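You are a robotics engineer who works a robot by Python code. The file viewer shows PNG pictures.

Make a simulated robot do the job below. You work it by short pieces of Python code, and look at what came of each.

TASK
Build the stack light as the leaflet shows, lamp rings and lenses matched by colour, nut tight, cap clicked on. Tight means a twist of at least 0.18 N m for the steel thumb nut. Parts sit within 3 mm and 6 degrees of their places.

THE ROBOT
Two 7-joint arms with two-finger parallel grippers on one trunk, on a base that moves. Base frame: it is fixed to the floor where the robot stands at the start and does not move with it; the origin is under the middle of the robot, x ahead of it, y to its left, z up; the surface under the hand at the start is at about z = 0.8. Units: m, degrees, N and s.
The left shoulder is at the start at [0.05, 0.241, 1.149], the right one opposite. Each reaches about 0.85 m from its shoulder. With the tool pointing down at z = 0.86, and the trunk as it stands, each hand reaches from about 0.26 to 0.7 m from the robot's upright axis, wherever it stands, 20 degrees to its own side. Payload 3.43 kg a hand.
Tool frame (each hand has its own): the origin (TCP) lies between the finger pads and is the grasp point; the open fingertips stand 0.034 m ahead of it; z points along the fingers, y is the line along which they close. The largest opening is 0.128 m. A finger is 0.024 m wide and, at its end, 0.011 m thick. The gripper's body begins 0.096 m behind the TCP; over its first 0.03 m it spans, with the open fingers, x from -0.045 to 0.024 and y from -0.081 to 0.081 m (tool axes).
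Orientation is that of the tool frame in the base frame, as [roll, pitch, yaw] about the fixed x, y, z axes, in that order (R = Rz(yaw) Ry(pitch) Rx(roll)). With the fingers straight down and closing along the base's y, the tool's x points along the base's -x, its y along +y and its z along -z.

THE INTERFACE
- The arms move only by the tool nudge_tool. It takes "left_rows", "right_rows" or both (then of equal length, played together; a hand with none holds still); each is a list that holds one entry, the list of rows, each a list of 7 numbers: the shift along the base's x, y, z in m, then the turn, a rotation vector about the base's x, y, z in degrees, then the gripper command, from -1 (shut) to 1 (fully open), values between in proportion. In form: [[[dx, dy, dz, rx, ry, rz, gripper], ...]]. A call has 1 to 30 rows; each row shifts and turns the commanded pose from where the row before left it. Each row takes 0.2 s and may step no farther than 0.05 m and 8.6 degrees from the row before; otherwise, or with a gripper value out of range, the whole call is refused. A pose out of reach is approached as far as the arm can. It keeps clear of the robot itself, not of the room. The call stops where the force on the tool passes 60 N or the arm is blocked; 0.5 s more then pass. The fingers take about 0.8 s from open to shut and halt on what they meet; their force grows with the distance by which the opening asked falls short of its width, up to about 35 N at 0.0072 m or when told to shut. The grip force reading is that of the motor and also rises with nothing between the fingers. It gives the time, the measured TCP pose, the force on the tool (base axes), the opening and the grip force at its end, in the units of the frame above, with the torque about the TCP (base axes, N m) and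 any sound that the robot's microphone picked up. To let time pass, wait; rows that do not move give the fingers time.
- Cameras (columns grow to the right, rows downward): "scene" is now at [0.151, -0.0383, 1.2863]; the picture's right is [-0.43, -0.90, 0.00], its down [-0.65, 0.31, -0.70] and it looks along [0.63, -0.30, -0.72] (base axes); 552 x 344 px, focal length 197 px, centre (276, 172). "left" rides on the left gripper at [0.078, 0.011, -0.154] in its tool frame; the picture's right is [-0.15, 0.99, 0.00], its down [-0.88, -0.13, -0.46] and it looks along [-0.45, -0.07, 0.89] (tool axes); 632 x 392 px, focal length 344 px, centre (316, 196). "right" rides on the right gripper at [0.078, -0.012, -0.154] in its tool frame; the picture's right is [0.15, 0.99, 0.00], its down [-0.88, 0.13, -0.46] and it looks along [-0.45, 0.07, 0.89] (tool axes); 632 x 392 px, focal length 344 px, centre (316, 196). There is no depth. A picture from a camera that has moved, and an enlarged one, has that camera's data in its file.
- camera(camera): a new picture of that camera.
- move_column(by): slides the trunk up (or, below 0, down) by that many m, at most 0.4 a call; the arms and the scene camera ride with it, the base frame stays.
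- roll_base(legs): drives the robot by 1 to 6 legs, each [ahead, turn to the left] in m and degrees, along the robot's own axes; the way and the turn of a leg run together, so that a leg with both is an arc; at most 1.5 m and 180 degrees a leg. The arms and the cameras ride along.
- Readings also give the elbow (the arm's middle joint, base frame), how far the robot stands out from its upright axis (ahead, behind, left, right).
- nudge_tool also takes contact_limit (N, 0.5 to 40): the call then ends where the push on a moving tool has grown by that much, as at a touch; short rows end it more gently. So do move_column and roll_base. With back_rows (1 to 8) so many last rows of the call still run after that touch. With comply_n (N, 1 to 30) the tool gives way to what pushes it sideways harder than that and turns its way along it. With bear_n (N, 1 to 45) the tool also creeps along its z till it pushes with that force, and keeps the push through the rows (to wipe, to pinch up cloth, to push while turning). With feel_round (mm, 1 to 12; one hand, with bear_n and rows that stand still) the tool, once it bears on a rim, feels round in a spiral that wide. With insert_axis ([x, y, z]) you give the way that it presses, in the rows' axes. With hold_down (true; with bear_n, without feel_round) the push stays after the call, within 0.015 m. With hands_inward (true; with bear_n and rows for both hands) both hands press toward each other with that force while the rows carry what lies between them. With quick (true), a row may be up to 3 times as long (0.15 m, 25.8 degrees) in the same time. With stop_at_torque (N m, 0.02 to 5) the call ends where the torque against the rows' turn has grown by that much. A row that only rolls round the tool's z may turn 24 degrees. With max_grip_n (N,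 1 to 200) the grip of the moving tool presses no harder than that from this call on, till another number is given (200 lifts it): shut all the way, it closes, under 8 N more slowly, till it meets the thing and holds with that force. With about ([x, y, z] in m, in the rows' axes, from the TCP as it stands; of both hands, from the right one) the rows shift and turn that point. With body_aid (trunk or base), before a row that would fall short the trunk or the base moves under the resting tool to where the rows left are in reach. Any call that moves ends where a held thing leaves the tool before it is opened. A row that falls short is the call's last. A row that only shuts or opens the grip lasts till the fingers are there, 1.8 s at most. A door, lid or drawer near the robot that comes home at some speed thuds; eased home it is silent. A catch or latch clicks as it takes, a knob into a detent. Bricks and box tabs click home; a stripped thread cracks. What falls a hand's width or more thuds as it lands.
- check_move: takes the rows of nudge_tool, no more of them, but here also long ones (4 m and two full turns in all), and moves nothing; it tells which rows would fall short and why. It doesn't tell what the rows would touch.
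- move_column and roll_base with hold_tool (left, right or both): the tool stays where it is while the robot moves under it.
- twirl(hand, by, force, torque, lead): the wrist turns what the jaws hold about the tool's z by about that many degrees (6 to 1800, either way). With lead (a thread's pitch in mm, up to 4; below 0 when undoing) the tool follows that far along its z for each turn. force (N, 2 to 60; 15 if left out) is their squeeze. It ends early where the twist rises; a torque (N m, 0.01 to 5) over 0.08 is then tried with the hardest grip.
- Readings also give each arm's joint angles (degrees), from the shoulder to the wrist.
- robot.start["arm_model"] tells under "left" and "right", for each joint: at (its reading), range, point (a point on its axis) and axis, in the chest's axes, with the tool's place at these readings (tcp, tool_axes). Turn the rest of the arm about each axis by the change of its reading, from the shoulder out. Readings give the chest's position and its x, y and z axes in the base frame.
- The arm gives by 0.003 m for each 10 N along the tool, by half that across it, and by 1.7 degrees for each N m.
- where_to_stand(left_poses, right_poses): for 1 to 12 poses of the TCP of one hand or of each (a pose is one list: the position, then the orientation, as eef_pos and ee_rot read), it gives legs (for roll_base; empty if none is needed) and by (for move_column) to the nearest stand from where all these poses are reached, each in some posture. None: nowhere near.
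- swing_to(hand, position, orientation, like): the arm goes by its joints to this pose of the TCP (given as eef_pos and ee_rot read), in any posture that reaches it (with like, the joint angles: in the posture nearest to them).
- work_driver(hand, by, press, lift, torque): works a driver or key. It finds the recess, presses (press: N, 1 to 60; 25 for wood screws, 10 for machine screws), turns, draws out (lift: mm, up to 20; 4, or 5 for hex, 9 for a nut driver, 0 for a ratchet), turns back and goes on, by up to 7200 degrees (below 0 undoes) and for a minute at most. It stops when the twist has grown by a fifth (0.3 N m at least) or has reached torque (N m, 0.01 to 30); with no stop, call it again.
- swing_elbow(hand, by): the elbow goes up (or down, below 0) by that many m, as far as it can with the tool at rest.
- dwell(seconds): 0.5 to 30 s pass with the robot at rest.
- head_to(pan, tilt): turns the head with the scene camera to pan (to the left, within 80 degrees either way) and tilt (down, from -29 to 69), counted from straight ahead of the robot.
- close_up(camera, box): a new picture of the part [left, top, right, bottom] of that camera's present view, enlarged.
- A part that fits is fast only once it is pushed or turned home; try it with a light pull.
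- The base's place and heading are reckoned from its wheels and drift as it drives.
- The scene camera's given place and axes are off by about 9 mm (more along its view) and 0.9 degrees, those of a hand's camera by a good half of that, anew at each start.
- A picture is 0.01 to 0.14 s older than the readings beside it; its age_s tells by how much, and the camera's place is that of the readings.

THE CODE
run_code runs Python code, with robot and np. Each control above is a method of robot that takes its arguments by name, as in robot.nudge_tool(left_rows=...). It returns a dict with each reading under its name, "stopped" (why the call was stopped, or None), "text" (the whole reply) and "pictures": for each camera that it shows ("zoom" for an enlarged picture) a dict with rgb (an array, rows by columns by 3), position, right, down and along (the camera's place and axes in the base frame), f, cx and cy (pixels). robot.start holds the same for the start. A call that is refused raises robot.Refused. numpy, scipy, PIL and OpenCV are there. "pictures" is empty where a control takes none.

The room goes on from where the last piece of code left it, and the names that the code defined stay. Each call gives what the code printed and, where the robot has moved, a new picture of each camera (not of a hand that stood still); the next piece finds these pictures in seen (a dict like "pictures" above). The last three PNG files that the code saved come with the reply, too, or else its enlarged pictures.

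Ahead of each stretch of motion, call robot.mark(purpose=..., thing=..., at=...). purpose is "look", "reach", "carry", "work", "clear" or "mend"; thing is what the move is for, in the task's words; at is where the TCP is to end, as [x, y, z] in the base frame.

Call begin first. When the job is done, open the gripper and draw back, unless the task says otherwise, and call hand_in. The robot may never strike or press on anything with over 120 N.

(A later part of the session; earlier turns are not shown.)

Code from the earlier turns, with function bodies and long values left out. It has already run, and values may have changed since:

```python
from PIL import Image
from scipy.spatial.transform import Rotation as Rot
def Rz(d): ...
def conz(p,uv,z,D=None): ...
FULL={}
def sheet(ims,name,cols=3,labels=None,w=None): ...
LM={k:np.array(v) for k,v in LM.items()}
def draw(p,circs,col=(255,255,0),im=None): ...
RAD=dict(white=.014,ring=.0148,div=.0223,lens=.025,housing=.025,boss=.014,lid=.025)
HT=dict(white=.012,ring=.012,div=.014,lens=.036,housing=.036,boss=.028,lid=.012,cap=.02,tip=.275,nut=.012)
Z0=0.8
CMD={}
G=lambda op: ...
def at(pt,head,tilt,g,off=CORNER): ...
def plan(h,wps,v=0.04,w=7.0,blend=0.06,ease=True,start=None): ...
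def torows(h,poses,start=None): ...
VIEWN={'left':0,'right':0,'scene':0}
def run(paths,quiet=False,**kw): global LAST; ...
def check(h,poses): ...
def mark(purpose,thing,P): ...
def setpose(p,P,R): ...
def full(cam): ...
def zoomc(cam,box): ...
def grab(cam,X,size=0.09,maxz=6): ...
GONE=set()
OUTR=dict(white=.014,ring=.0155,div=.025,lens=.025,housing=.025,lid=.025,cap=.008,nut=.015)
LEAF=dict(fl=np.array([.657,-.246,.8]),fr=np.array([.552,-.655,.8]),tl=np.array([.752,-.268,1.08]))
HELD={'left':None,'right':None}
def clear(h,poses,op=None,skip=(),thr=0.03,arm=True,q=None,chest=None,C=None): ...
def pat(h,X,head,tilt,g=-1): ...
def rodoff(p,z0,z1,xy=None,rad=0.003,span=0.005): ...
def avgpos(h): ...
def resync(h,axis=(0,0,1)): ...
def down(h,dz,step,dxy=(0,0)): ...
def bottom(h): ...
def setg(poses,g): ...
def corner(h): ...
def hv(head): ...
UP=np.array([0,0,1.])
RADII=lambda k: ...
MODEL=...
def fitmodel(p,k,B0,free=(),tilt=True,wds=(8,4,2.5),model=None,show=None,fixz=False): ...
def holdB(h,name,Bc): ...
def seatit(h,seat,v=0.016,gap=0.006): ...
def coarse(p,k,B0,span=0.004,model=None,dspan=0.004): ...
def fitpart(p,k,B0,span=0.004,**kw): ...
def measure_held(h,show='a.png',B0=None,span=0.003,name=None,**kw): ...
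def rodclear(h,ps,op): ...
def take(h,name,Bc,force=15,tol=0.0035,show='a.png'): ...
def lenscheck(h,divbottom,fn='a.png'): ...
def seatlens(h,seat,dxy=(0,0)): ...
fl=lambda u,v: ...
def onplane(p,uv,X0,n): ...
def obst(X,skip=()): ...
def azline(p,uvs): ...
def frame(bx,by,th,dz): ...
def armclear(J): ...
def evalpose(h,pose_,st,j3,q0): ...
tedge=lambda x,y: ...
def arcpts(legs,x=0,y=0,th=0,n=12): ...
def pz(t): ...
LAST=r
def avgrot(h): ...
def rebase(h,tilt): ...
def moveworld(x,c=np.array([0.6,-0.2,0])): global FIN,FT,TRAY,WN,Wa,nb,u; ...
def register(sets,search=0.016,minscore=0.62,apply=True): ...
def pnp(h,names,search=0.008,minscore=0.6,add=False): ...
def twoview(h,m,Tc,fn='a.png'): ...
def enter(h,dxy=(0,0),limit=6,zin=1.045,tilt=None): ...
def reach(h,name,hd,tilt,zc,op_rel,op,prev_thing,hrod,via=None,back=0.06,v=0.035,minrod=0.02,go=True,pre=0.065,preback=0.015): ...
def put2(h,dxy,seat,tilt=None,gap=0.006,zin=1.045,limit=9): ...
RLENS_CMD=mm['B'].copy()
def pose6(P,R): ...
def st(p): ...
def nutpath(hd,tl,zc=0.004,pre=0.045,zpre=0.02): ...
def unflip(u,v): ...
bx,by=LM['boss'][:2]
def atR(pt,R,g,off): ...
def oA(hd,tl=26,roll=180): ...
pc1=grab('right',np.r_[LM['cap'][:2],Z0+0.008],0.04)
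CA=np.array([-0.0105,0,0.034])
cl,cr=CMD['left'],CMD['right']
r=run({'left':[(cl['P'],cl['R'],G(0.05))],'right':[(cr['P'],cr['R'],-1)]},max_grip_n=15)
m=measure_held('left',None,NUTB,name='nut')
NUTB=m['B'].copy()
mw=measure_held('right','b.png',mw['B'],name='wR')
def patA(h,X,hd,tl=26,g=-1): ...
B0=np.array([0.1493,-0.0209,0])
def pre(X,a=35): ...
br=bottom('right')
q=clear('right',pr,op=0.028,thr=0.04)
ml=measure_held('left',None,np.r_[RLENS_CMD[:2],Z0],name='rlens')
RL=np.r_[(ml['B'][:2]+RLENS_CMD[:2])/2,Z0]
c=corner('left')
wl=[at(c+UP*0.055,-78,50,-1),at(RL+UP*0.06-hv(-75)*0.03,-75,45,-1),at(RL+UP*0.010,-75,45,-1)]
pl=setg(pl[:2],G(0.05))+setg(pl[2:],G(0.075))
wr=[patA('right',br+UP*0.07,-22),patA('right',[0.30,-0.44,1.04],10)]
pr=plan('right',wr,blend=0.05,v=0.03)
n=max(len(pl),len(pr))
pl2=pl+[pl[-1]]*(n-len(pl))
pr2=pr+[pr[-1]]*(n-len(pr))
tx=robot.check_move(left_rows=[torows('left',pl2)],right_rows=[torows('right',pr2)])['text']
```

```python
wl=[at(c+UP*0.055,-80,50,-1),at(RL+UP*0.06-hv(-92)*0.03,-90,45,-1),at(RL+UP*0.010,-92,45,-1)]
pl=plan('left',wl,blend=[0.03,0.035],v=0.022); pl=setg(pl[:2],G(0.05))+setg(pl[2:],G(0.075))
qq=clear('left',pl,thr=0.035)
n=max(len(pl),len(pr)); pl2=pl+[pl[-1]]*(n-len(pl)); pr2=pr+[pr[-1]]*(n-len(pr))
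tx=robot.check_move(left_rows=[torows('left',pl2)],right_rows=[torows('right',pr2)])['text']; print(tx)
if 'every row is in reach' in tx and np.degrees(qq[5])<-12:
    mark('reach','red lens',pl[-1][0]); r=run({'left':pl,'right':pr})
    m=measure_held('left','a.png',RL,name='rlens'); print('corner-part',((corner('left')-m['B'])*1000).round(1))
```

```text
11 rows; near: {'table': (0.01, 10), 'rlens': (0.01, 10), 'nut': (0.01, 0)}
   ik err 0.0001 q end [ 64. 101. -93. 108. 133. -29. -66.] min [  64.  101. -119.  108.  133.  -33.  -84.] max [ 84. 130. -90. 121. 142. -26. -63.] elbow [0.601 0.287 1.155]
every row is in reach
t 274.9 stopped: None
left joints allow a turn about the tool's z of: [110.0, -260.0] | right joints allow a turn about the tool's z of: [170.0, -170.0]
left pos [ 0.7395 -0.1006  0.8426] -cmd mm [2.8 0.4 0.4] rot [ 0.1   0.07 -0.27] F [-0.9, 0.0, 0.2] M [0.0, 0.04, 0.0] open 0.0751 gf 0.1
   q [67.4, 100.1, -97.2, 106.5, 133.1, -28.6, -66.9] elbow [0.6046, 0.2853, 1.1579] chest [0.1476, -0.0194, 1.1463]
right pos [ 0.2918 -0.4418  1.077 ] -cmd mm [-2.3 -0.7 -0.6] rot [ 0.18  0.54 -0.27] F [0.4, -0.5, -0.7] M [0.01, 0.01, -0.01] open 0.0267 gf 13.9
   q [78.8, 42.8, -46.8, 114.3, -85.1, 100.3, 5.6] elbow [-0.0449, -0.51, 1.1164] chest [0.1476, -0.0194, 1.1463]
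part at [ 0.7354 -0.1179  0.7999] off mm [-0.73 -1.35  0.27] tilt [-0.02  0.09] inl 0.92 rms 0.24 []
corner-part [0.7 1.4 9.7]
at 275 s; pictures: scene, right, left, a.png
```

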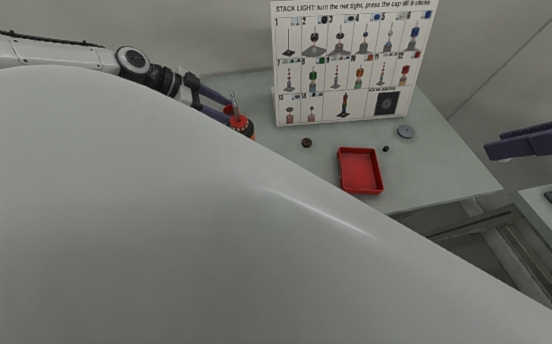

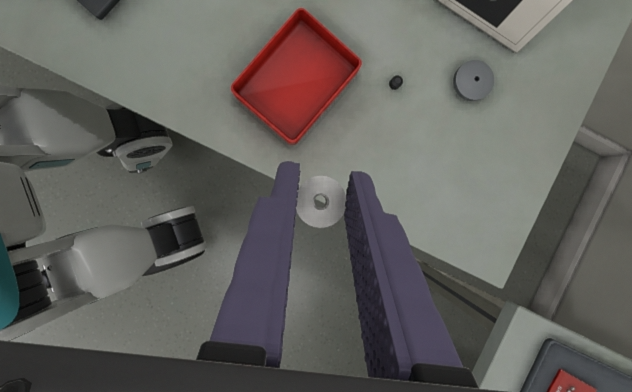

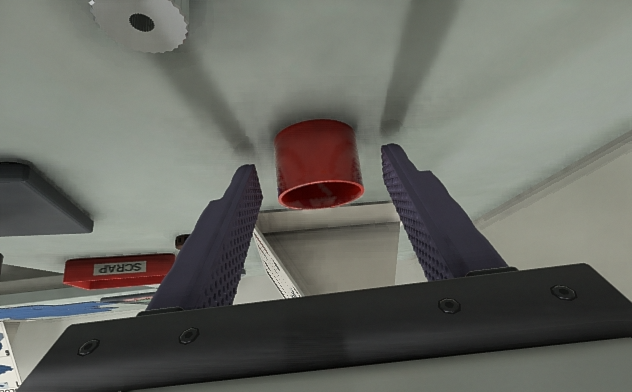

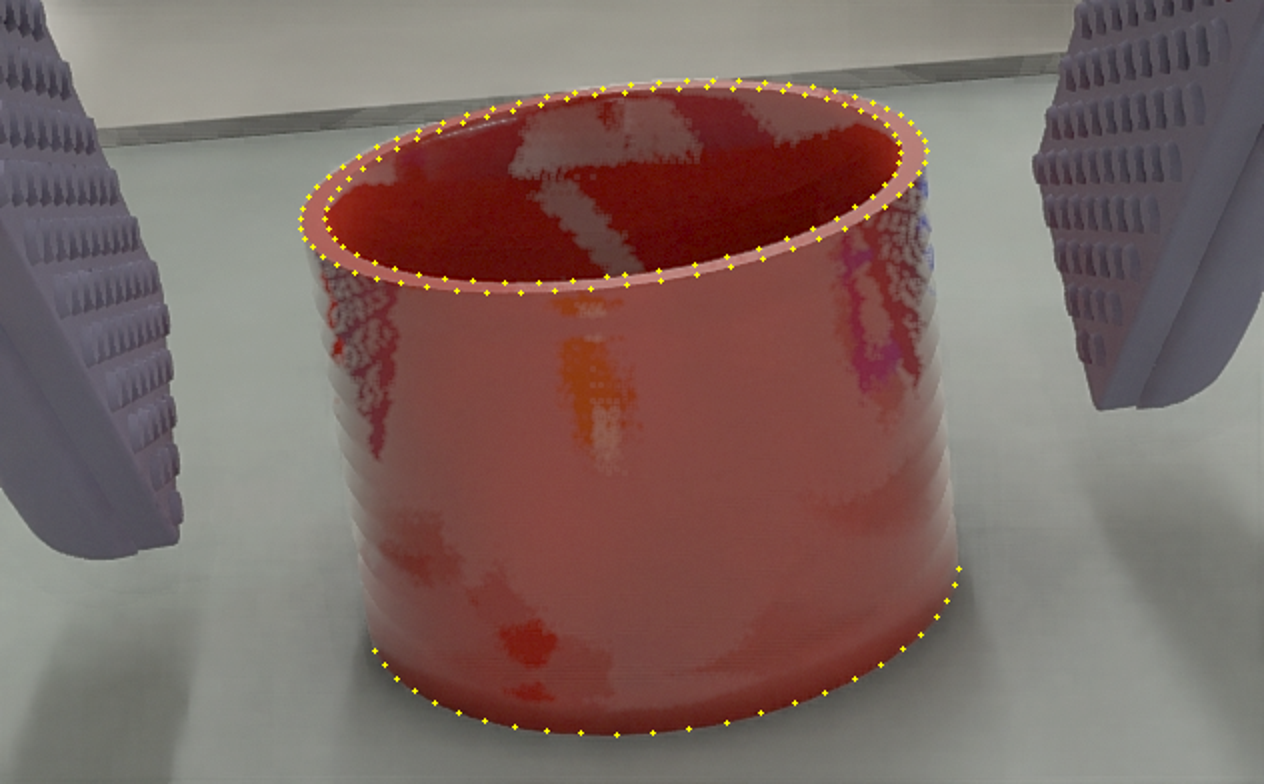

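```python
m=take('left','rlens',m['B'],12,show=None)
full('right'); setpose(FULL['right'],avgpos('right'),avgrot('right'))
pl1=grab('right',LM['lid'],0.08); pc2=grab('right',np.r_[LM['cap'][:2],Z0+0.008],0.04)
full('scene'); pl2s=grab('scene',LM['lid'],0.08); pc3=grab('scene',np.r_[LM['cap'][:2],Z0+0.008],0.04)
sheet([draw(pl1,[(LM['lid'],0.025)]),draw(pc2,[(LM['cap'],0.008)]),draw(pl2s,[(LM['lid'],0.025)]),draw(pc3,[(LM['cap'],0.008)])],'a.png',cols=2,w=750)
```

```text
part at [ 0.7354 -0.1179  0.7999] off mm [ 0.01 -0.02  0.26] tilt [-0.04  0.08] inl 0.94 rms 0.23 []
corner-part mm [0.7 1.4 9.7]
t 277.2 stopped: None
left_mean force: [0.03, 0.23, 0.07] | right_mean force: [-0.25, 0.06, 0.28] | left joints allow a turn about the tool's z of: [110.0, -260.0]
left pos [ 0.7395 -0.1005  0.8426] -cmd mm [2.8 0.5 0.4] rot [ 0.1   0.07 -0.27] F [-0.3, -0.3, 0.1] M [0.01, 0.0, 0.03] open 0.0495 gf 10.0
   q [67.4, 100.1, -97.2, 106.5, 133.1, -28.6, -66.9] elbow [0.6021, 0.2872, 1.1556] chest [0.1475, -0.0194, 1.1463]
part at [ 0.736  -0.1179  0.7999] off mm [ 0.59 -0.04  0.04] tilt [-0.05  0.11] inl 0.95 rms 0.25 []
at 277 s; pictures: scene, left, a.png
```

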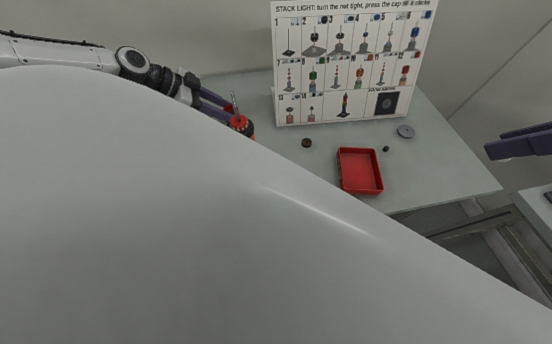

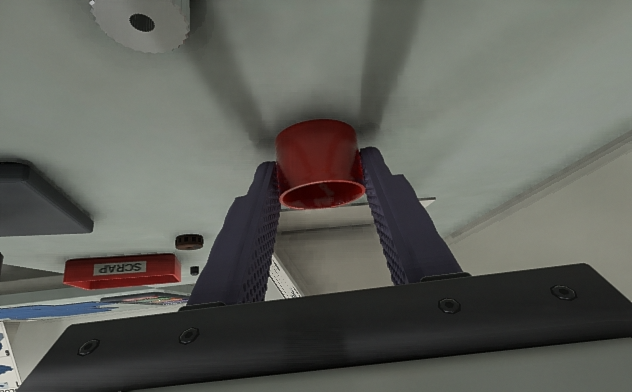

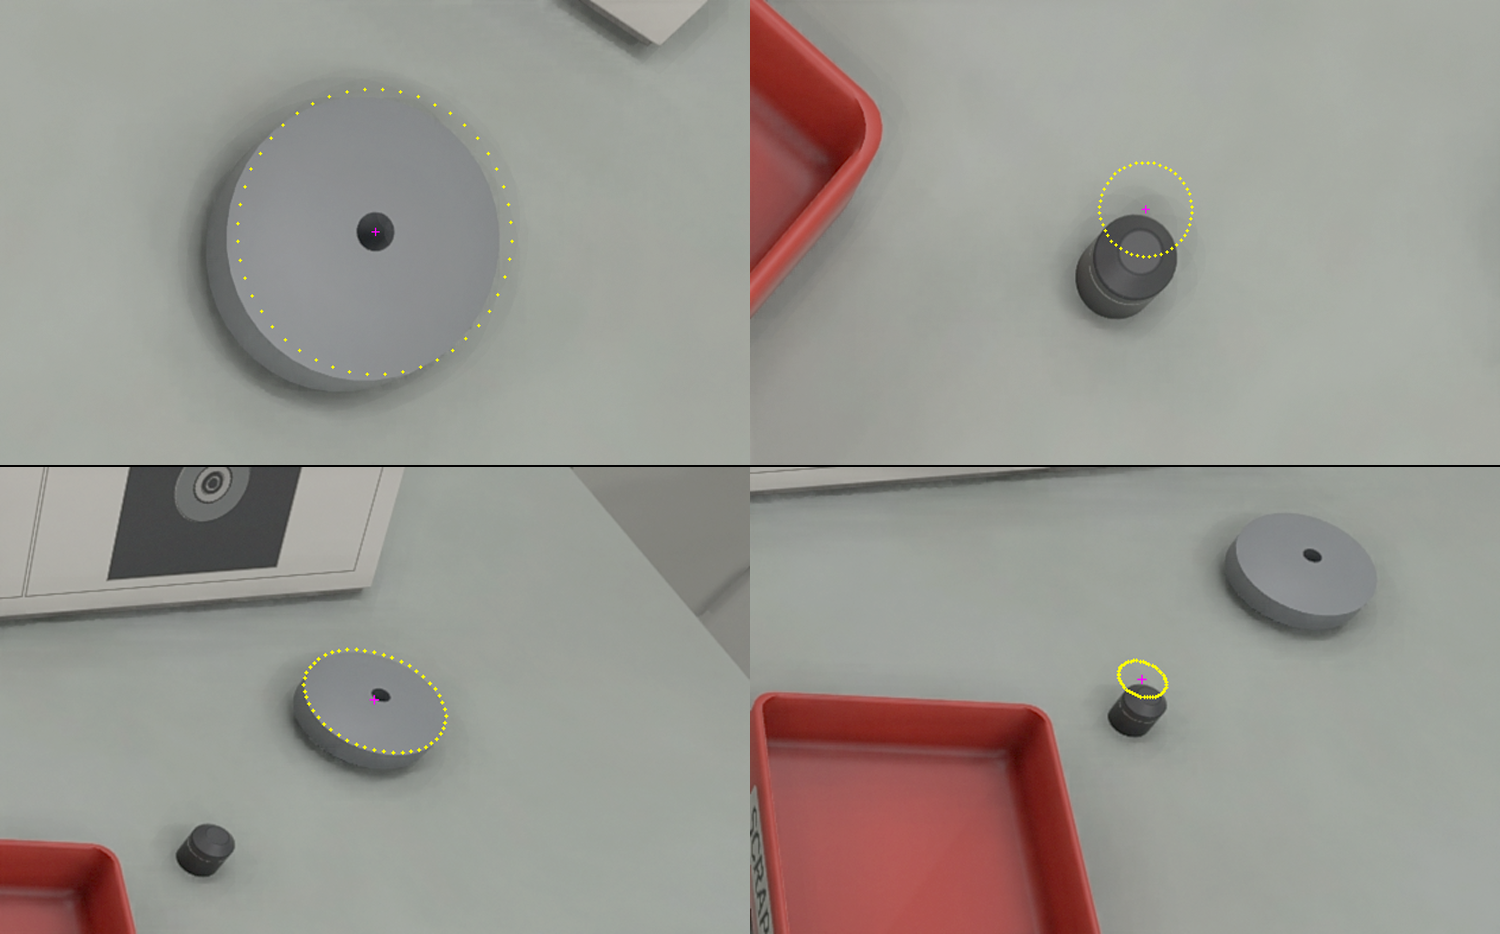

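```python
ML=[[0.025,0.012,'all'],[0.0033,0.016,'all'],[0.025,0.004,'near']]
ims=[]
for p in (pl1,pl2s):
    B=coarse(p,'lid',np.r_[LM['lid'][:2],Z0],0.004,ML,dspan=0.0)
    f=fitmodel(p,'lid',np.r_[B[:2],Z0],model=ML,free=[(0,0),(0,1),(1,0),(1,1)],tilt=False,fixz=True,wds=(5,3,2)); print('lid',p['cam'],f['B'],f['free']*1000,f['inl']); ims.append(f['im'])
MC=[[0.007,0.012,'all'],[0.0035,0.015,'all'],[0.007,0.0003,'near']]
for p in (pc1,pc2,pc3):
    B=coarse(p,'cap',np.array([0.466,-0.501,Z0]),0.004,MC,dspan=0.0)
    f=fitmodel(p,'cap',np.r_[B[:2],Z0],model=MC,free=[(0,0),(0,1),(1,0),(1,1),(2,0)],tilt=False,fixz=True,wds=(8,5,3,2)); print('cap',p['cam'],f['B'],f['free']*1000,f['inl']); ims.append(f['im'])
sheet(ims,'a.png',cols=3,w=632)
```

```text
lid right [ 0.5005 -0.5996  0.7996] [24.9007 11.6536  3.305  15.765 ] 0.94
lid scene [ 0.5013 -0.6006  0.7996] [24.9894 11.7456  3.0054 15.901 ] 0.95
cap right [ 0.4689 -0.5047  0.7996] [ 7.4868 11.9239  3.6725 14.9289  7.4559] 1.0
cap right [ 0.4668 -0.5054  0.7996] [ 7.4222 11.6608  3.6687 14.9053  7.3964] 0.97
cap scene [ 0.4675 -0.5061  0.7996] [ 7.1698 11.8857  4.3472 14.7576  7.1917] 0.89
at 277 s; pictures: a.png
```

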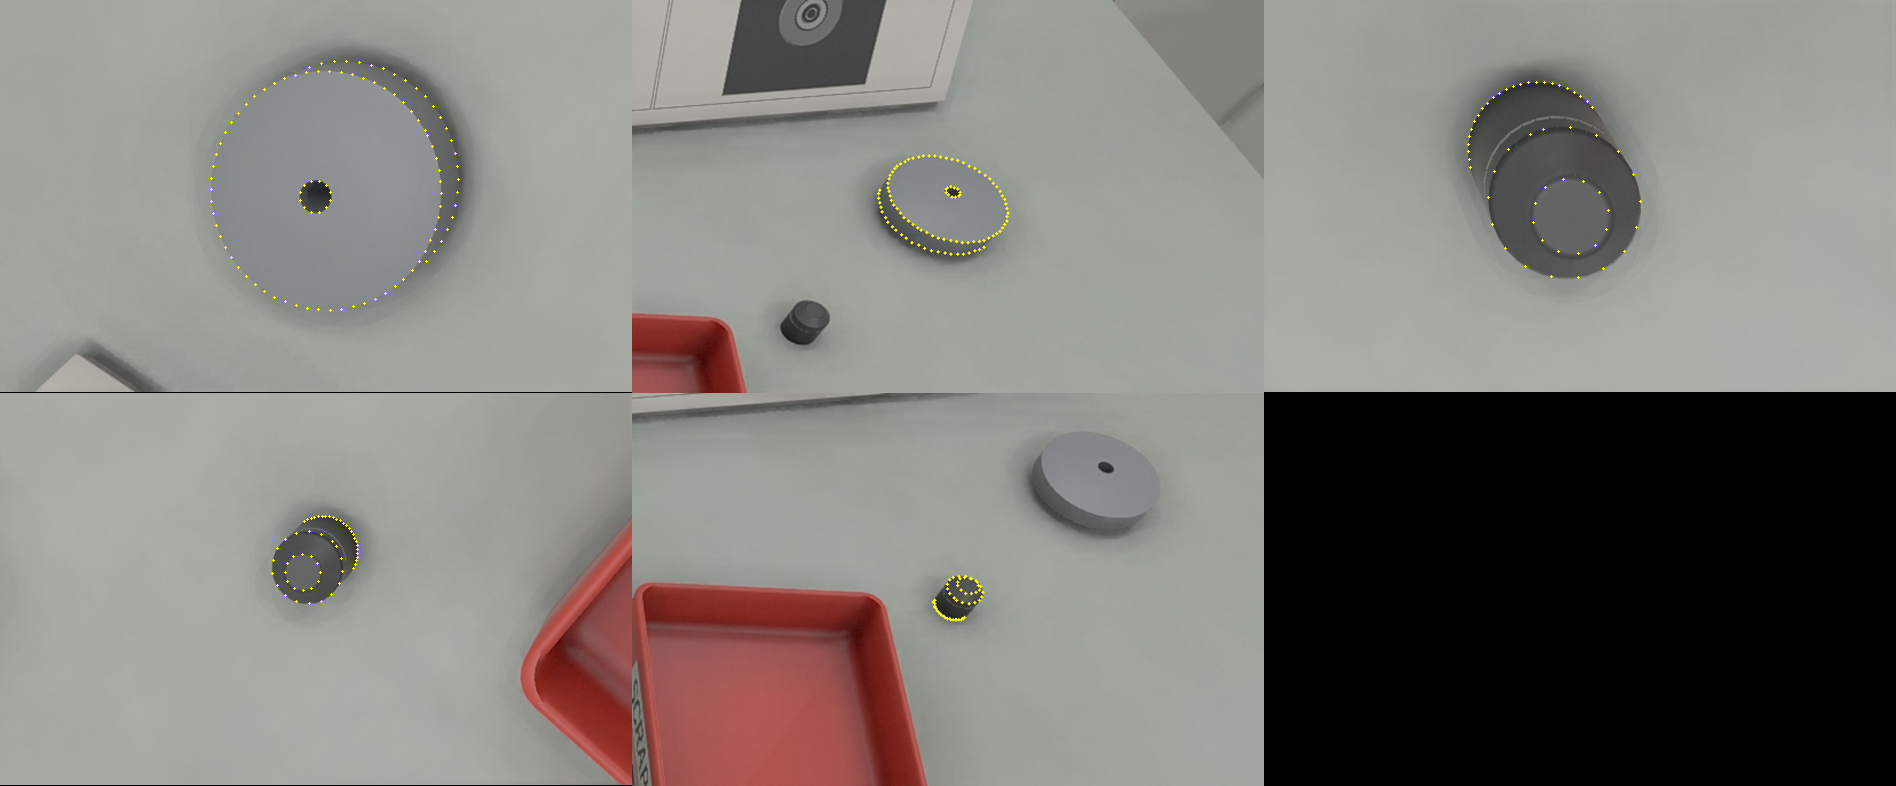

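```python
MODEL['lid']=[[0.025,0.012,'all'],[0.0033,0.016,'all'],[0.025,0.004,'near']]; HT['lid']=0.016
MODEL['cap']=[[0.0075,0.012,'all'],[0.0037,0.015,'all'],[0.0075,0.0003,'near']]; HT['cap']=0.015; RAD['cap']=0.0075; OUTR['cap']=0.0075
LM['lid']=np.array([0.5009,-0.6001,Z0+0.012]); LM['cap']=np.array([0.4674,-0.5056,Z0+0.012])
b=bottom('left')
pl=plan('left',[pat('left',b+UP*0.08,-92,45),pat('left',[0.655,-0.03,1.02],-103,45)],blend=0.05,v=0.035)
q=clear('left',pl,op=0.05,thr=0.08)
# the base turn, simulated
qr=np.radians(LAST['right_joint angles']); ch0=np.array(LAST['chest position'])
for a in (10,20,35):
    ch,C=frame(0.1493,-0.0209,-54.5+a,ch0[2]-1.149); cr=CMD['right']
    q=clear('left',[pl[-1]],op=0.05,thr=0.08,q=q,chest=ch,C=C)
    clear('right',[(pre(cr['P'],-a),Rz(a)@cr['R'],-1)],op=0.028,thr=0.12,q=qr,chest=ch,C=C)
```

```text
10 rows; near: {'table': (0.023, 0), 'nut': (0.076, 0)}
   ik err 0.0002 q end [ 78. 126. -68. 120. 139. -70. -57.] min [ 67. 101. -95. 108. 127. -70. -64.] max [ 78. 126. -68. 120. 139. -30. -54.] elbow [0.491 0.365 1.188]
1 rows; near: {}
   ik err 0.0 q end [ 73. 108. -61. 117. 135. -69. -51.] min [ 73. 108. -61. 117. 135. -69. -51.] max [ 73. 108. -61. 117. 135. -69. -51.] elbow [0.512 0.381 1.179]
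1 rows; near: {}
   ik err 0.0 q end [ 78.  43. -47. 115. -85. 100.   5.] min [ 78.  43. -47. 115. -85. 100.   5.] max [ 78.  43. -47. 115. -85. 100.   5.] elbow [ 0.042 -0.536  1.112]
1 rows; near: {}
   ik err 0.0 q end [ 71.  87. -55. 111. 126. -73. -45.] min [ 71.  87. -55. 111. 126. -73. -45.] max [ 71.  87. -55. 111. 126. -73. -45.] elbow [0.529 0.385 1.147]
1 rows; near: {}
   ik err 0.0 q end [ 78.  43. -47. 115. -85. 100.   5.] min [ 78.  43. -47. 115. -85. 100.   5.] max [ 78.  43. -47. 115. -85. 100.   5.] elbow [ 0.133 -0.546  1.112]
1 rows; near: {}
   ik err 0.0001 q end [ 76.  58. -55.  98. 116. -80. -42.] min [ 76.  58. -55.  98. 116. -80. -42.] max [ 76.  58. -55.  98. 116. -80. -42.] elbow [0.528 0.369 1.113]
1 rows; near: {'stack': (0.112, 0)}
   ik err 0.0 q end [ 78.  43. -47. 115. -85. 100.   5.] min [ 78.  43. -47. 115. -85. 100.   5.] max [ 78.  43. -47. 115. -85. 100.   5.] elbow [ 0.27  -0.533  1.112]
at 277 s; pictures: none, as the robot has not moved
```

```python
mark('carry','red lens',pl[-1][0]); r=run({'left':pl})
if not r['stopped']:
    cr=CMD['right']; mark('carry','white spacer',pre(cr['P'],-35))
    r=robot.roll_base(legs=[[0.0,35.0]],hold_tool='left'); LAST=r; print(r['text'])
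    if not r['stopped']:
        mark('look','rod',pre(cr['P'],-35)); r=robot.head_to(pan=-5,tilt=52); LAST=r
```

```text
t 279.7 stopped: None
left joints allow a turn about the tool's z of: [130.0, -250.0]
left pos [ 0.6607 -0.0133  1.0634] -cmd mm [1.8 0.2 1.2] rot [-0.18  0.11  0.13] F [0.0, 0.0, -0.7] M [0.01, 0.01, -0.01] open 0.0495 gf 9.5
   q [77.2, 126.2, -67.8, 119.3, 139.7, -70.1, -58.0] elbow [0.49, 0.3651, 1.1918] chest [0.1477, -0.0195, 1.1463]
t: 285.6
left_eef_pos: [0.6598, -0.0194, 1.0631]
left_ee_rot: [-179.8, 45.1, 76.8]
left_force: [-0.7, 0.8, -0.9]
left_moment: [-0.01, -0.04, -0.02]
left_opening: 0.0495
left_gripper_force: 9.1
left_joint angles: [76.5, 57.2, -56.6, 97.3, 116.7, -79.8, -42.7]
left_elbow: [0.532, 0.3657, 1.1153]
right_eef_pos: [0.505, -0.2864, 1.0782]
right_ee_rot: [-179.6, -25.9, 44.0]
right_force: [-0.3, 0.3, 0.0]
right_moment: [0.01, 0.01, -0.01]
right_opening: 0.0267
right_gripper_force: 13.8
right_joint angles: [78.4, 43.2, -46.5, 114.5, -85.0, 99.9, 5.4]
right_elbow: [0.2623, -0.5334, 1.1132]
trunk travel left (down, up): [-0.318, 0.083]
robot x, y, heading: [0.1449, -0.0159, -20.3]
stands out: [0.541, 0.28, 0.564, 0.515]
chest position: [0.1475, -0.0195, 1.1463]
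chest axes: [[0.9396, -0.3423, 0.0], [0.3423, 0.9396, 0.0], [0.0, 0.0, 1.0]]
head pan, tilt: [35.1, 60.1]
at 287 s; pictures: scene, right, left
```

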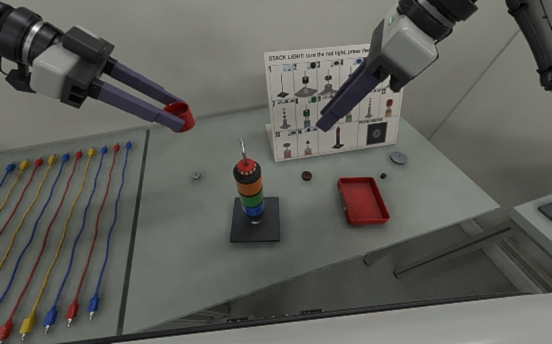

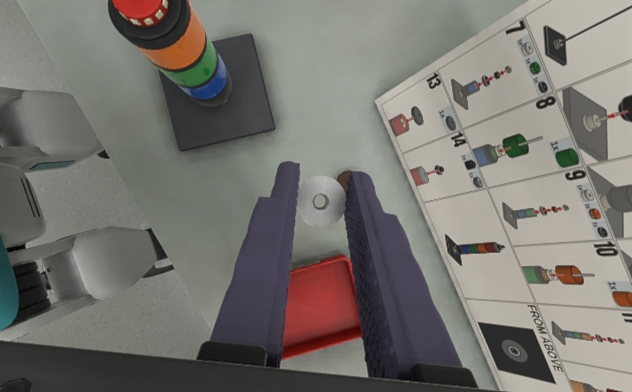

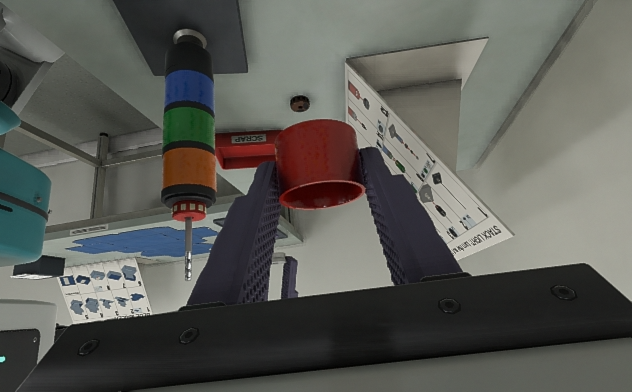

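```python
hdL=rebase('left',45)
def rebaseA(h):
    Rm=avgrot(h); yv=-Rm[:,1]; hd=np.degrees(np.arctan2(-yv[0],yv[1])); R=oA(hd)
    CMD[h]=dict(P=avgpos(h),R=R,g=CMD[h]['g']); VIEWN[h]+=1; print(h,'heading',round(hd,2),'rot diff',np.degrees(Rot.from_matrix(Rm@R.T).as_rotvec()).round(2),CMD[h]['P']); return hd
hdR=rebaseA('right')
LM['rring']=np.r_[LM['boss'][:2],1.0225]; RAD['ring'],RAD['lid']
x,cams=register(dict(scene=['burnt','lid','nut','rring'],left=['burnt','rring']),search=0.016,apply=False)
full('right')
z1=zoomc('right',[370,60,560,290]); z2=zoomc('right',[440,220,632,392])
sheet([np.rot90(z1['rgb']).copy(),np.rot90(z2['rgb']).copy()],'a.png',cols=2,w=800)
```

```text
left heading -103.38 rot diff [-0.05  0.11  0.  ] [ 0.6605 -0.0199  1.0625]
right heading 44.18 rot diff [0.21 0.33 0.  ] [ 0.5057 -0.2862  1.0776]
scene burnt [-2.7 -2.6] 0.93
scene lid [-3.8 -2.6] 0.69
scene nut [-0.  -5.2] 0.36
scene rring [-3.2 -2.4] 0.84
left burnt [-2.1 -2.4] 0.95
left rring [2.1 1. ] 0.69
shift mm [-2.92 -4.45] turn -0.423 cost 2.2
scene [-0.1   0.14  0.2 ] [ 0.16 -1.38 -0.07]
left [-0.05 -0.04 -0.12] [-0.12  0.99 -0.28]
at 287 s; pictures: a.png
```

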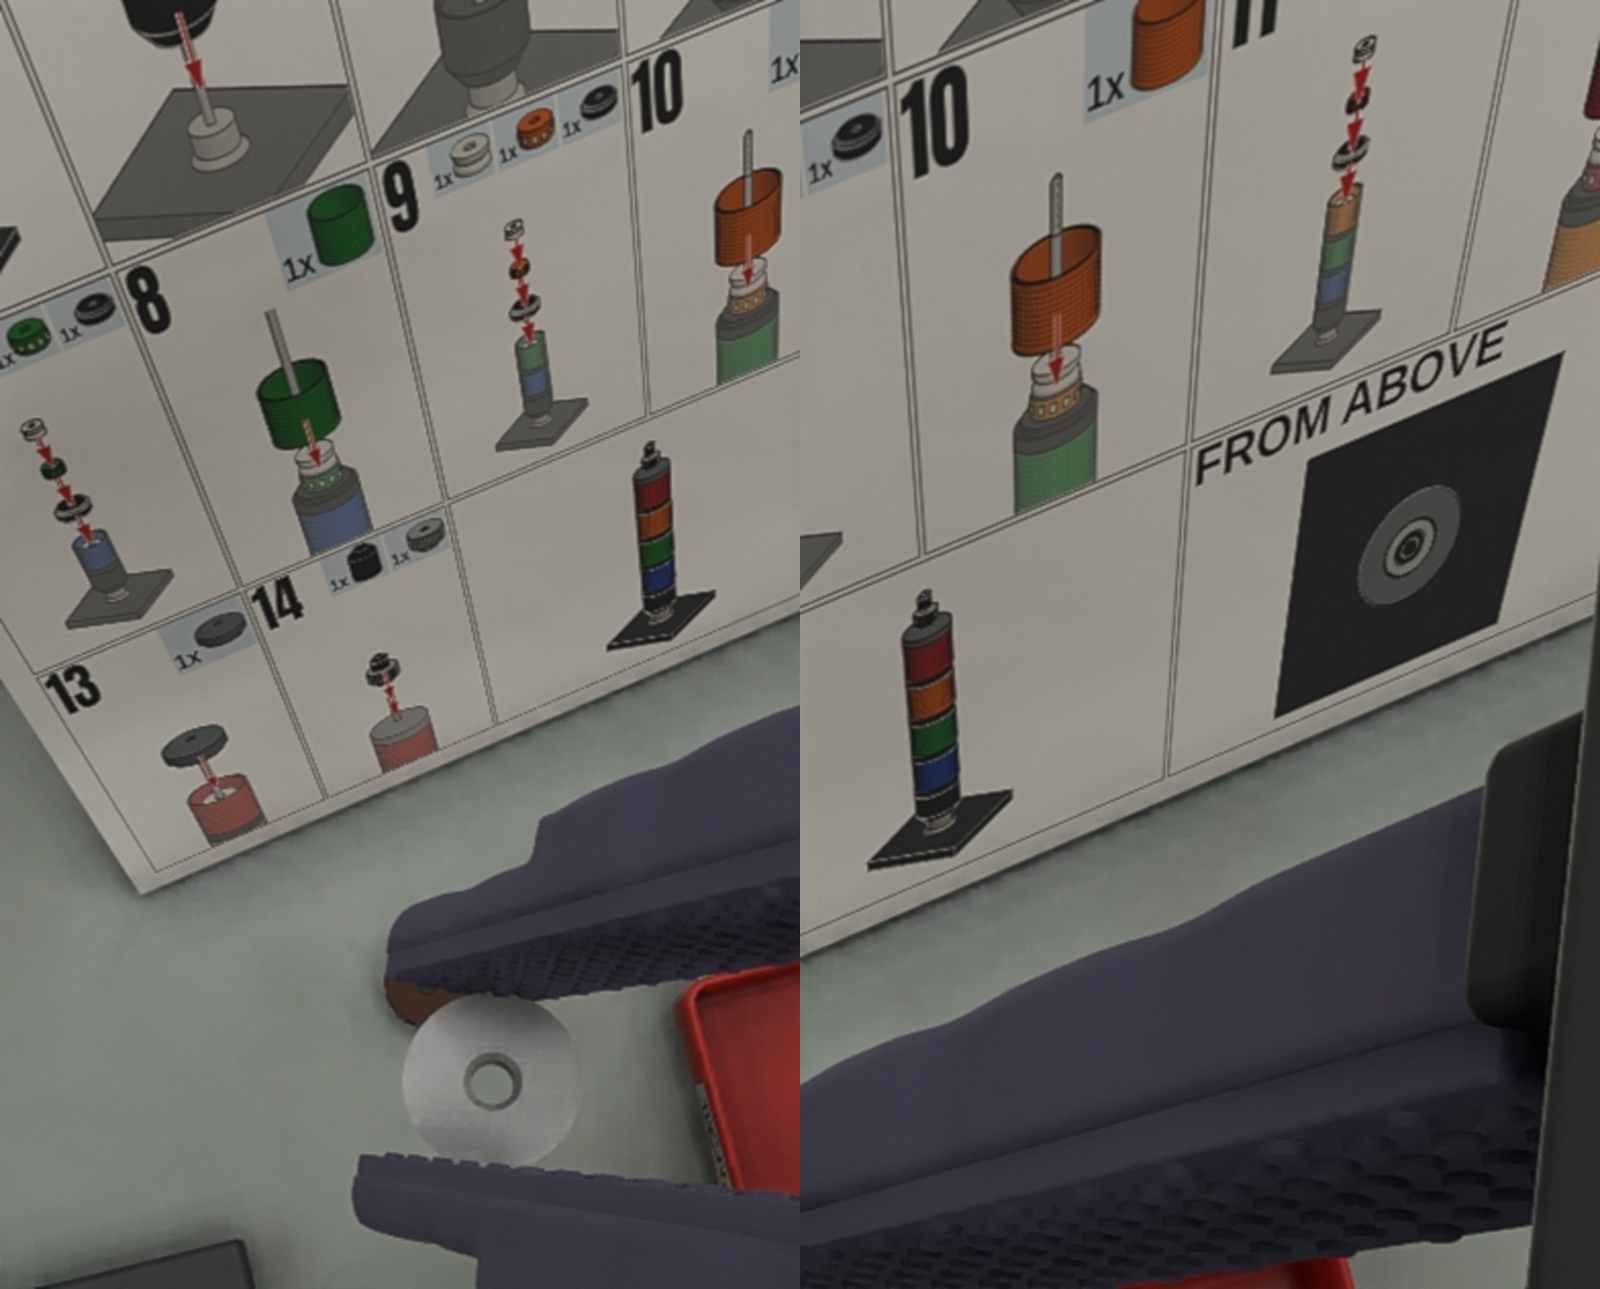

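```python
moveworld(np.array([-0.003,-0.0026,0.0])); del LM['tip']
bx,by=LM['boss'][:2]; print(bx,by)
full('scene'); ro1=rodoff(grab('scene',[bx,by,1.05],0.06),1.03,1.07); full('left'); ro2=rodoff(grab('left',[bx,by,1.05],0.07),1.03,1.052)
print(ro1['off'],ro1['n'],ro1['score'],ro2['off'],ro2['n'],ro2['score'])
dxy=np.linalg.solve(np.array([ro1['n'][:2],ro2['n'][:2]]),[ro1['off'],ro2['off']]); print('rod correction mm',dxy*1000)
mnut=fitpart(grab('scene',LM['nut'],0.04),'nut',np.r_[LM['nut'][:2],Z0],0.004,tilt=False,fixz=True); print('nut by scene',mnut['B'],mnut['inl'],LM['nut'])
mw=measure_held('right','b.png'); holdB('right','wR',mw['B']); print(HELD['right'])
HA=52
pr=plan('right',[patA('right',[bx-0.003,by-0.07,1.115],HA-2),patA('right',[bx,by,1.094],HA)],blend=0.05,v=0.03)
clear('right',pr,op=0.028,thr=0.04); check('right',pr)
for P,R,g in pr: print((P+R@HELD['right']['off']).round(4))
```

```text
Traceback (most recent call last):
  File "code139", line 1, in <module>
    moveworld(np.array([-0.003,-0.0026,0.0])); del LM['tip']
    ~~~~~~~~~^^^^^^^^^^^^^^^^^^^^^^^^^^^^^^^^
  File "code81", line 14, in moveworld
    Wa=T(Wa); WN=R@WN; FIN=T(FIN); FT=cKDTree(FIN); TRAY=T(np.r_[TRAY,0])[:2]; u=R@u; nb=R@nb
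                                                                                 ~^~
ValueError: matmul: Input operand 1 does not have enough dimensions (has 0, gufunc core with signature (n?,k),(k,m?)->(n?,m?) requires 1)
at 287 s; pictures: none, as the robot has not moved
```

```python
u=(LEAF['fr']-LEAF['fl'])/np.linalg.norm(LEAF['fr']-LEAF['fl'])
bx,by=LM['boss'][:2]; print(bx,by)
full('scene'); ro1=rodoff(grab('scene',[bx,by,1.05],0.06),1.03,1.07); full('left'); ro2=rodoff(grab('left',[bx,by,1.05],0.07),1.03,1.052)
print(ro1['off'],ro1['n'],ro1['score'],ro2['off'],ro2['n'],ro2['score'])
dxy=np.linalg.solve(np.array([ro1['n'][:2],ro2['n'][:2]]),[ro1['off'],ro2['off']]); print('rod correction mm',dxy*1000)
mnut=fitpart(grab('scene',LM['nut'],0.04),'nut',np.r_[LM['nut'][:2],Z0],0.004,tilt=False,fixz=True); print('nut by scene',mnut['B'],mnut['inl'],LM['nut'])
mw=measure_held('right','b.png'); holdB('right','wR',mw['B']); print(HELD['right'])
HA=52
pr=plan('right',[patA('right',[bx-0.003,by-0.07,1.115],HA-2),patA('right',[bx,by,1.094],HA)],blend=0.05,v=0.03)
clear('right',pr,op=0.028,thr=0.04); check('right',pr)
for P,R,g in pr: print((P+R@HELD['right']['off']).round(4))
```

```text
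0.4994687552634379 -0.11577176517787849
0.0004999999999999484 [0.2105 0.9776 0.    ] 0.9294130206108093 0.0012749999999999437 [ 0.7804 -0.6252  0.    ] 0.9843776822090149
rod correction mm [1.7428 0.1362]
nut by scene [ 0.7002 -0.0062  0.8021] 0.6 [ 0.6985 -0.0031  0.8136]
part at [ 0.5111 -0.2814  1.039 ] off mm [ 1.08  0.55 -0.98] tilt [ 0.28 -2.54] inl 0.67 rms 0.45 []
{'name': 'wR', 'off': array([-0.0104,  0.0003,  0.0378]), 'top': array([-0.0052,  0.0003,  0.027 ])}
9 rows; near: {'rod': (0.02, 8), 'part-rod': (0.017, 7)}
   ik err 0.0002 q end [ 92.  18. -53. 111. -84. 101.  23.] min [ 80.  18. -53. 111. -85. 100.   7.] max [ 92.  42. -47. 115. -80. 104.  23.] elbow [ 0.366 -0.44   1.171]
9 rows: every row is in reach
[ 0.5098 -0.2728  1.0458]
[ 0.5072 -0.2558  1.0594]
[ 0.5039 -0.2344  1.0763]
[ 0.5008 -0.2127  1.0927]
[ 0.4984 -0.188   1.1043]
[ 0.4977 -0.1609  1.1066]
[ 0.4985 -0.1382  1.1007]
[ 0.4991 -0.1233  1.0962]
[ 0.4995 -0.1158  1.094 ]
at 287 s; pictures: scene, b.png
```

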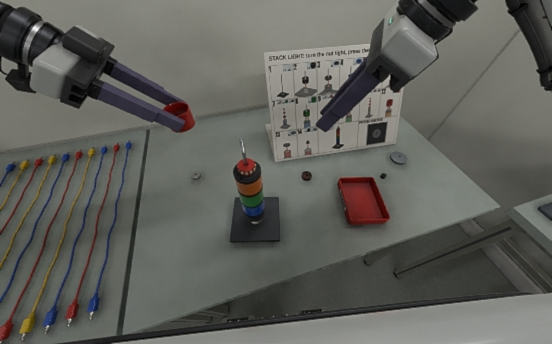

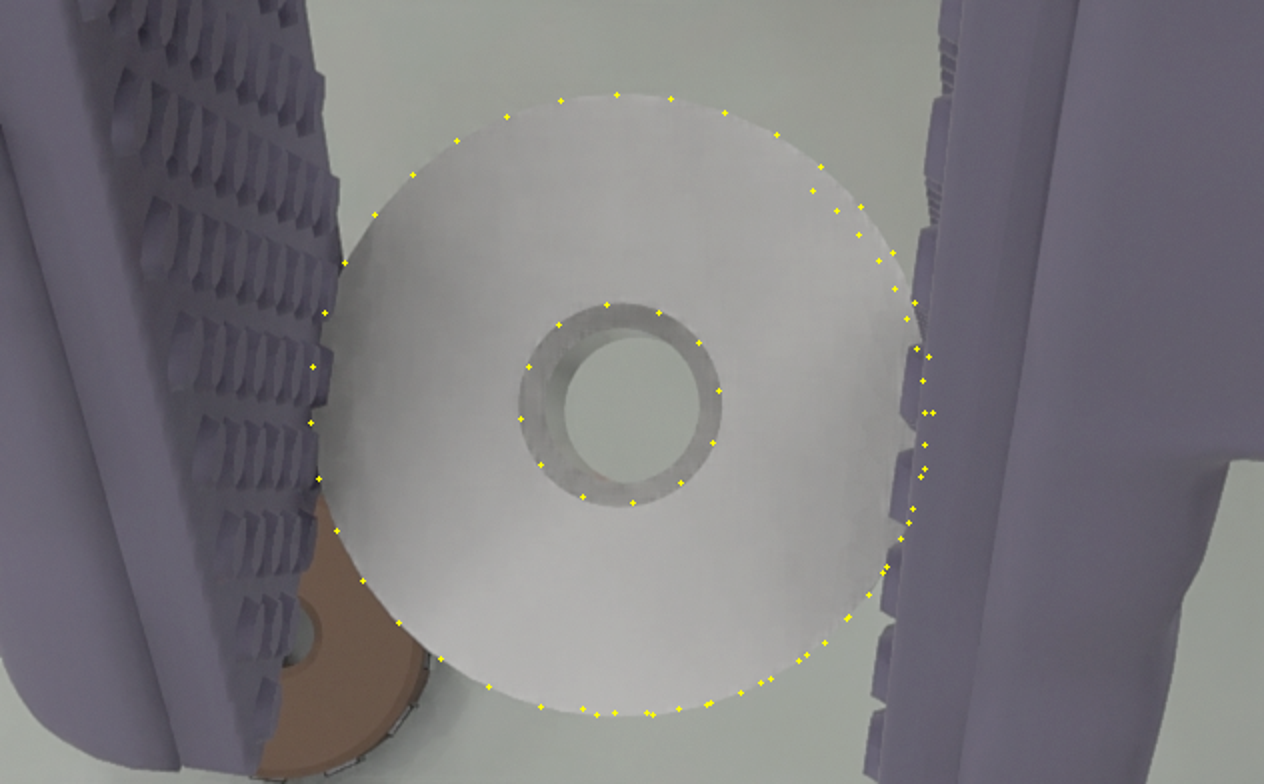

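```python
LM['boss'][:2]+=dxy*[0.8,1]; bx,by=LM['boss'][:2]; LM['rring'][:2]=LM['boss'][:2]
MWT=[[0.01402,0.012,'all'],[0.0045,0.012,'all']]
mw=measure_held('right',None,model=MWT,tilt=False); holdB('right','wR',mw['B']); print(HELD['right'])
pr=plan('right',[patA('right',[bx-0.003,by-0.07,1.115],HA-2),patA('right',[bx,by,1.092],HA)],blend=0.05,v=0.03)
mark('carry','white spacer',pr[-1][0]+[0,0,1.0225-1.092]); r=run({'right':pr})
mw=measure_held('right','b.png',model=MWT,tilt=False); holdB('right','wR',mw['B'])
ph=grab('right',mw['B']+[0,0,0.006],0.012); Image.fromarray(draw(ph,[])).resize((1264,784)).save('a.png')
full('scene'); psn=grab('scene',[bx,by,1.088],0.05); Image.fromarray(draw(psn,[])).resize((1104,688)).save('c.png')
```

```text
part at [ 0.5106 -0.2814  1.039 ] off mm [-0.48 -0.05 -0.07] tilt [0. 0.] inl 0.82 rms 0.31 []
{'name': 'wR', 'off': array([-0.0108,  0.    ,  0.0377]), 'top': array([-0.0056,  0.    ,  0.0269])}
t 289.2 stopped: None
right joints allow a turn about the tool's z of: [150.0, -190.0]
right pos [ 0.4963 -0.1221  1.1308] -cmd mm [-0.4 -1.1  0.2] rot [ 0.01  0.34 -0.37] F [0.1, 0.4, -0.4] M [-0.02, -0.04, 0.0] open 0.0267 gf 14.0
   q [97.5, 20.4, -58.7, 109.9, -80.1, 94.9, 22.0] elbow [0.3528, -0.4507, 1.1952] chest [0.1468, -0.0199, 1.1449]
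part at [ 0.5008 -0.1156  1.0924] off mm [-0.04  0.05  0.45] tilt [-0.  0.] inl 0.87 rms 0.26 []
at 289 s; pictures: scene, right, b.png, a.png, c.png
```

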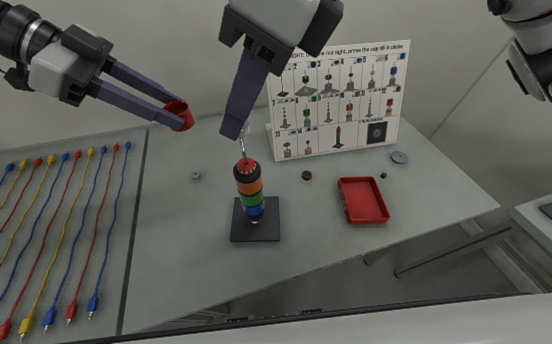

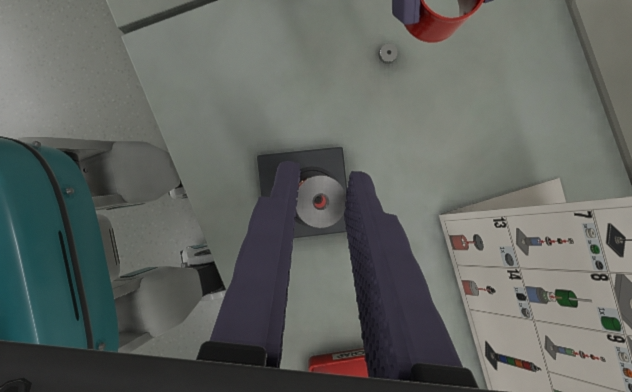

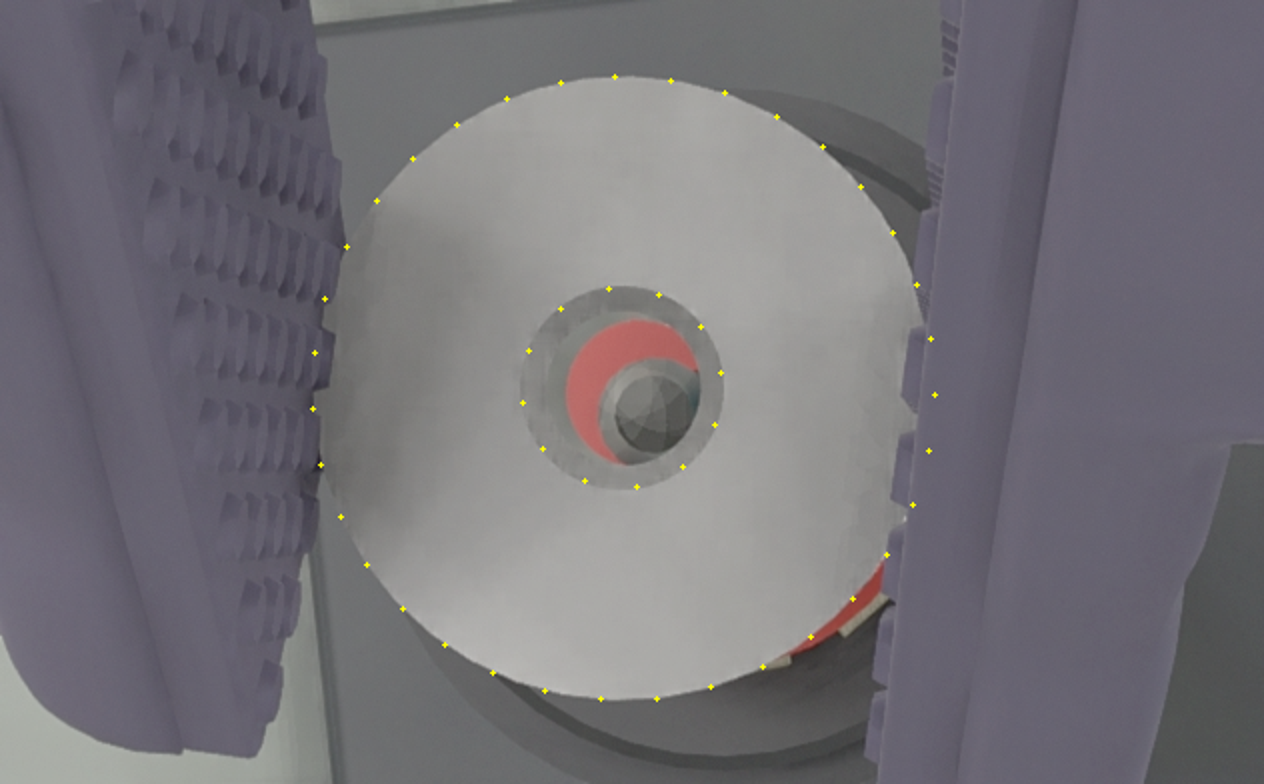

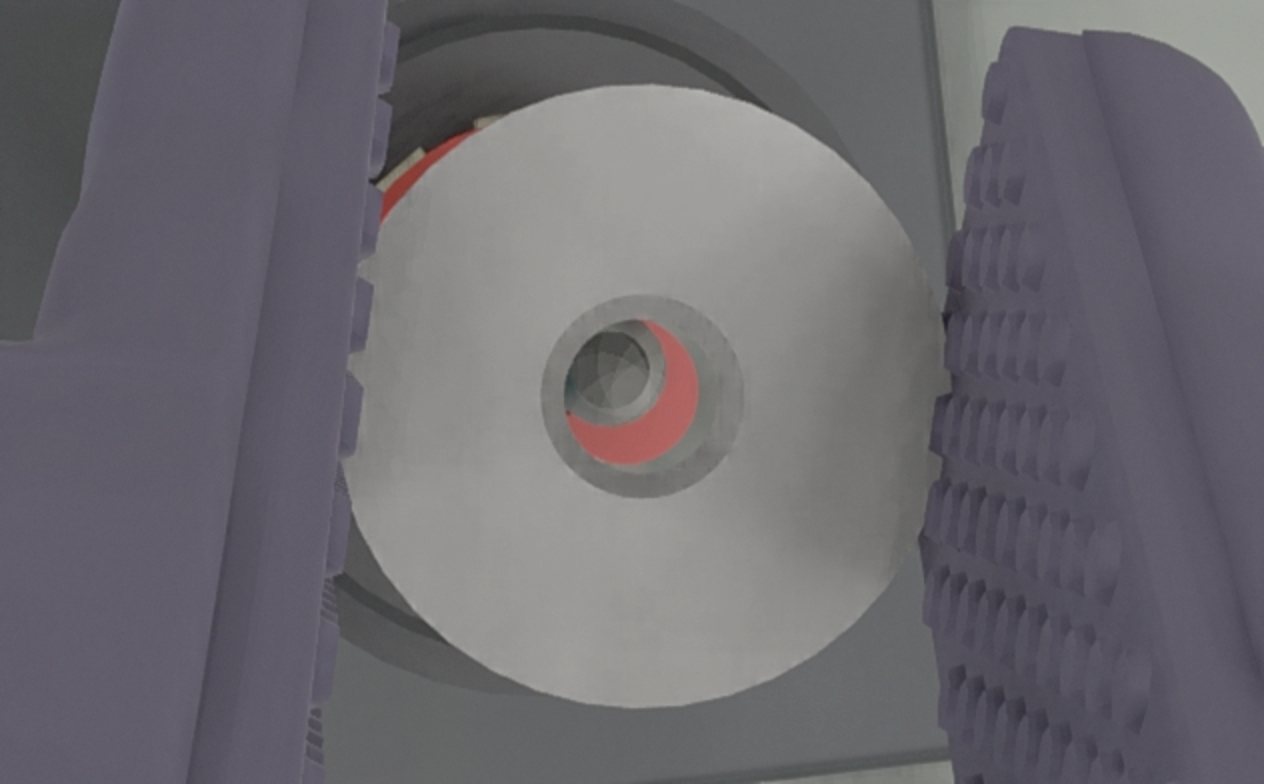

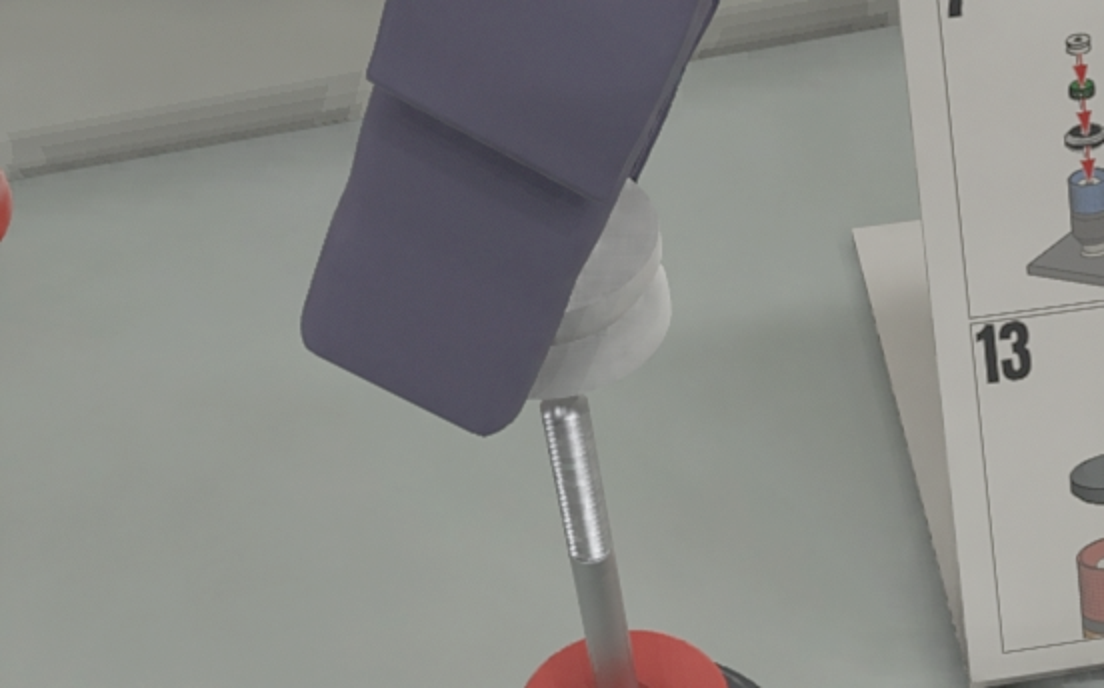

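```python
T=conz(ph,(610/2,370/2),1.080); dxy=(T-mw['B'])[:2]; print('tip-part mm',dxy*1000)
RODR=T.copy()
if np.linalg.norm(dxy)<0.003 and enter('right',dxy,zin=1.045,limit=9):
    mw=measure_held('right',None,model=MWT,tilt=False)
    ok=seatit('right',1.0225,gap=0.006)
    mw=measure_held('right','b.png',model=MWT,tilt=False); print('seat error',(mw['B'][2]-1.0225)*1000)
full('left'); pv=grab('left',[bx,by,1.03],0.08); Image.fromarray(draw(pv,[])[::-1,::-1]).resize((948,588)).save('a.png')
```

```text
tip-part mm [0.5436 0.3175]
in: F [0.1, -0.4, 0.0] pos-cmd [-0.  -0.  -0.4]
part at [ 0.5014 -0.1153  1.045 ] off mm [-0.01  0.01  0.06] tilt [-0.  0.] inl 0.78 rms 0.31 []
slid: [0.5, 0.3, -0.1]
t 294.8 stopped: stopped in row 6 (right hand): the force on the tool changed by as much as was asked; the commanded pose now lies on the row's line, as far along as the tool got
right joints allow a turn about the tool's z of: [150.0, -190.0] | stopped in row 6 (right hand): the force on the tool changed by as much as was asked; the commanded pose now lies on the row's line, as far along as the tool got
right pos [ 0.4983 -0.1205  1.062 ] -cmd mm [1.1 0.2 5.3] rot [ 0.01  0.34 -0.37] F [0.4, -0.2, 0.4] M [0.01, 0.01, 0.0] open 0.0263 gf 13.3
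   q [89.5, 23.4, -63.9, 117.2, -88.1, 89.3, 22.5] elbow [0.3493, -0.4654, 1.1529] chest [0.1468, -0.0199, 1.1448]
resync by [0.2 0.1 4. ]
bottom [ 0.5014 -0.1153  1.0225] seat expected 1.0225
part at [ 0.5013 -0.1153  1.0228] off mm [-0.03  0.01  0.31] tilt [ 0. -0.] inl 0.81 rms 0.26 []
seat error 0.2976213847545317
at 295 s; pictures: scene, right, b.png, a.png
```

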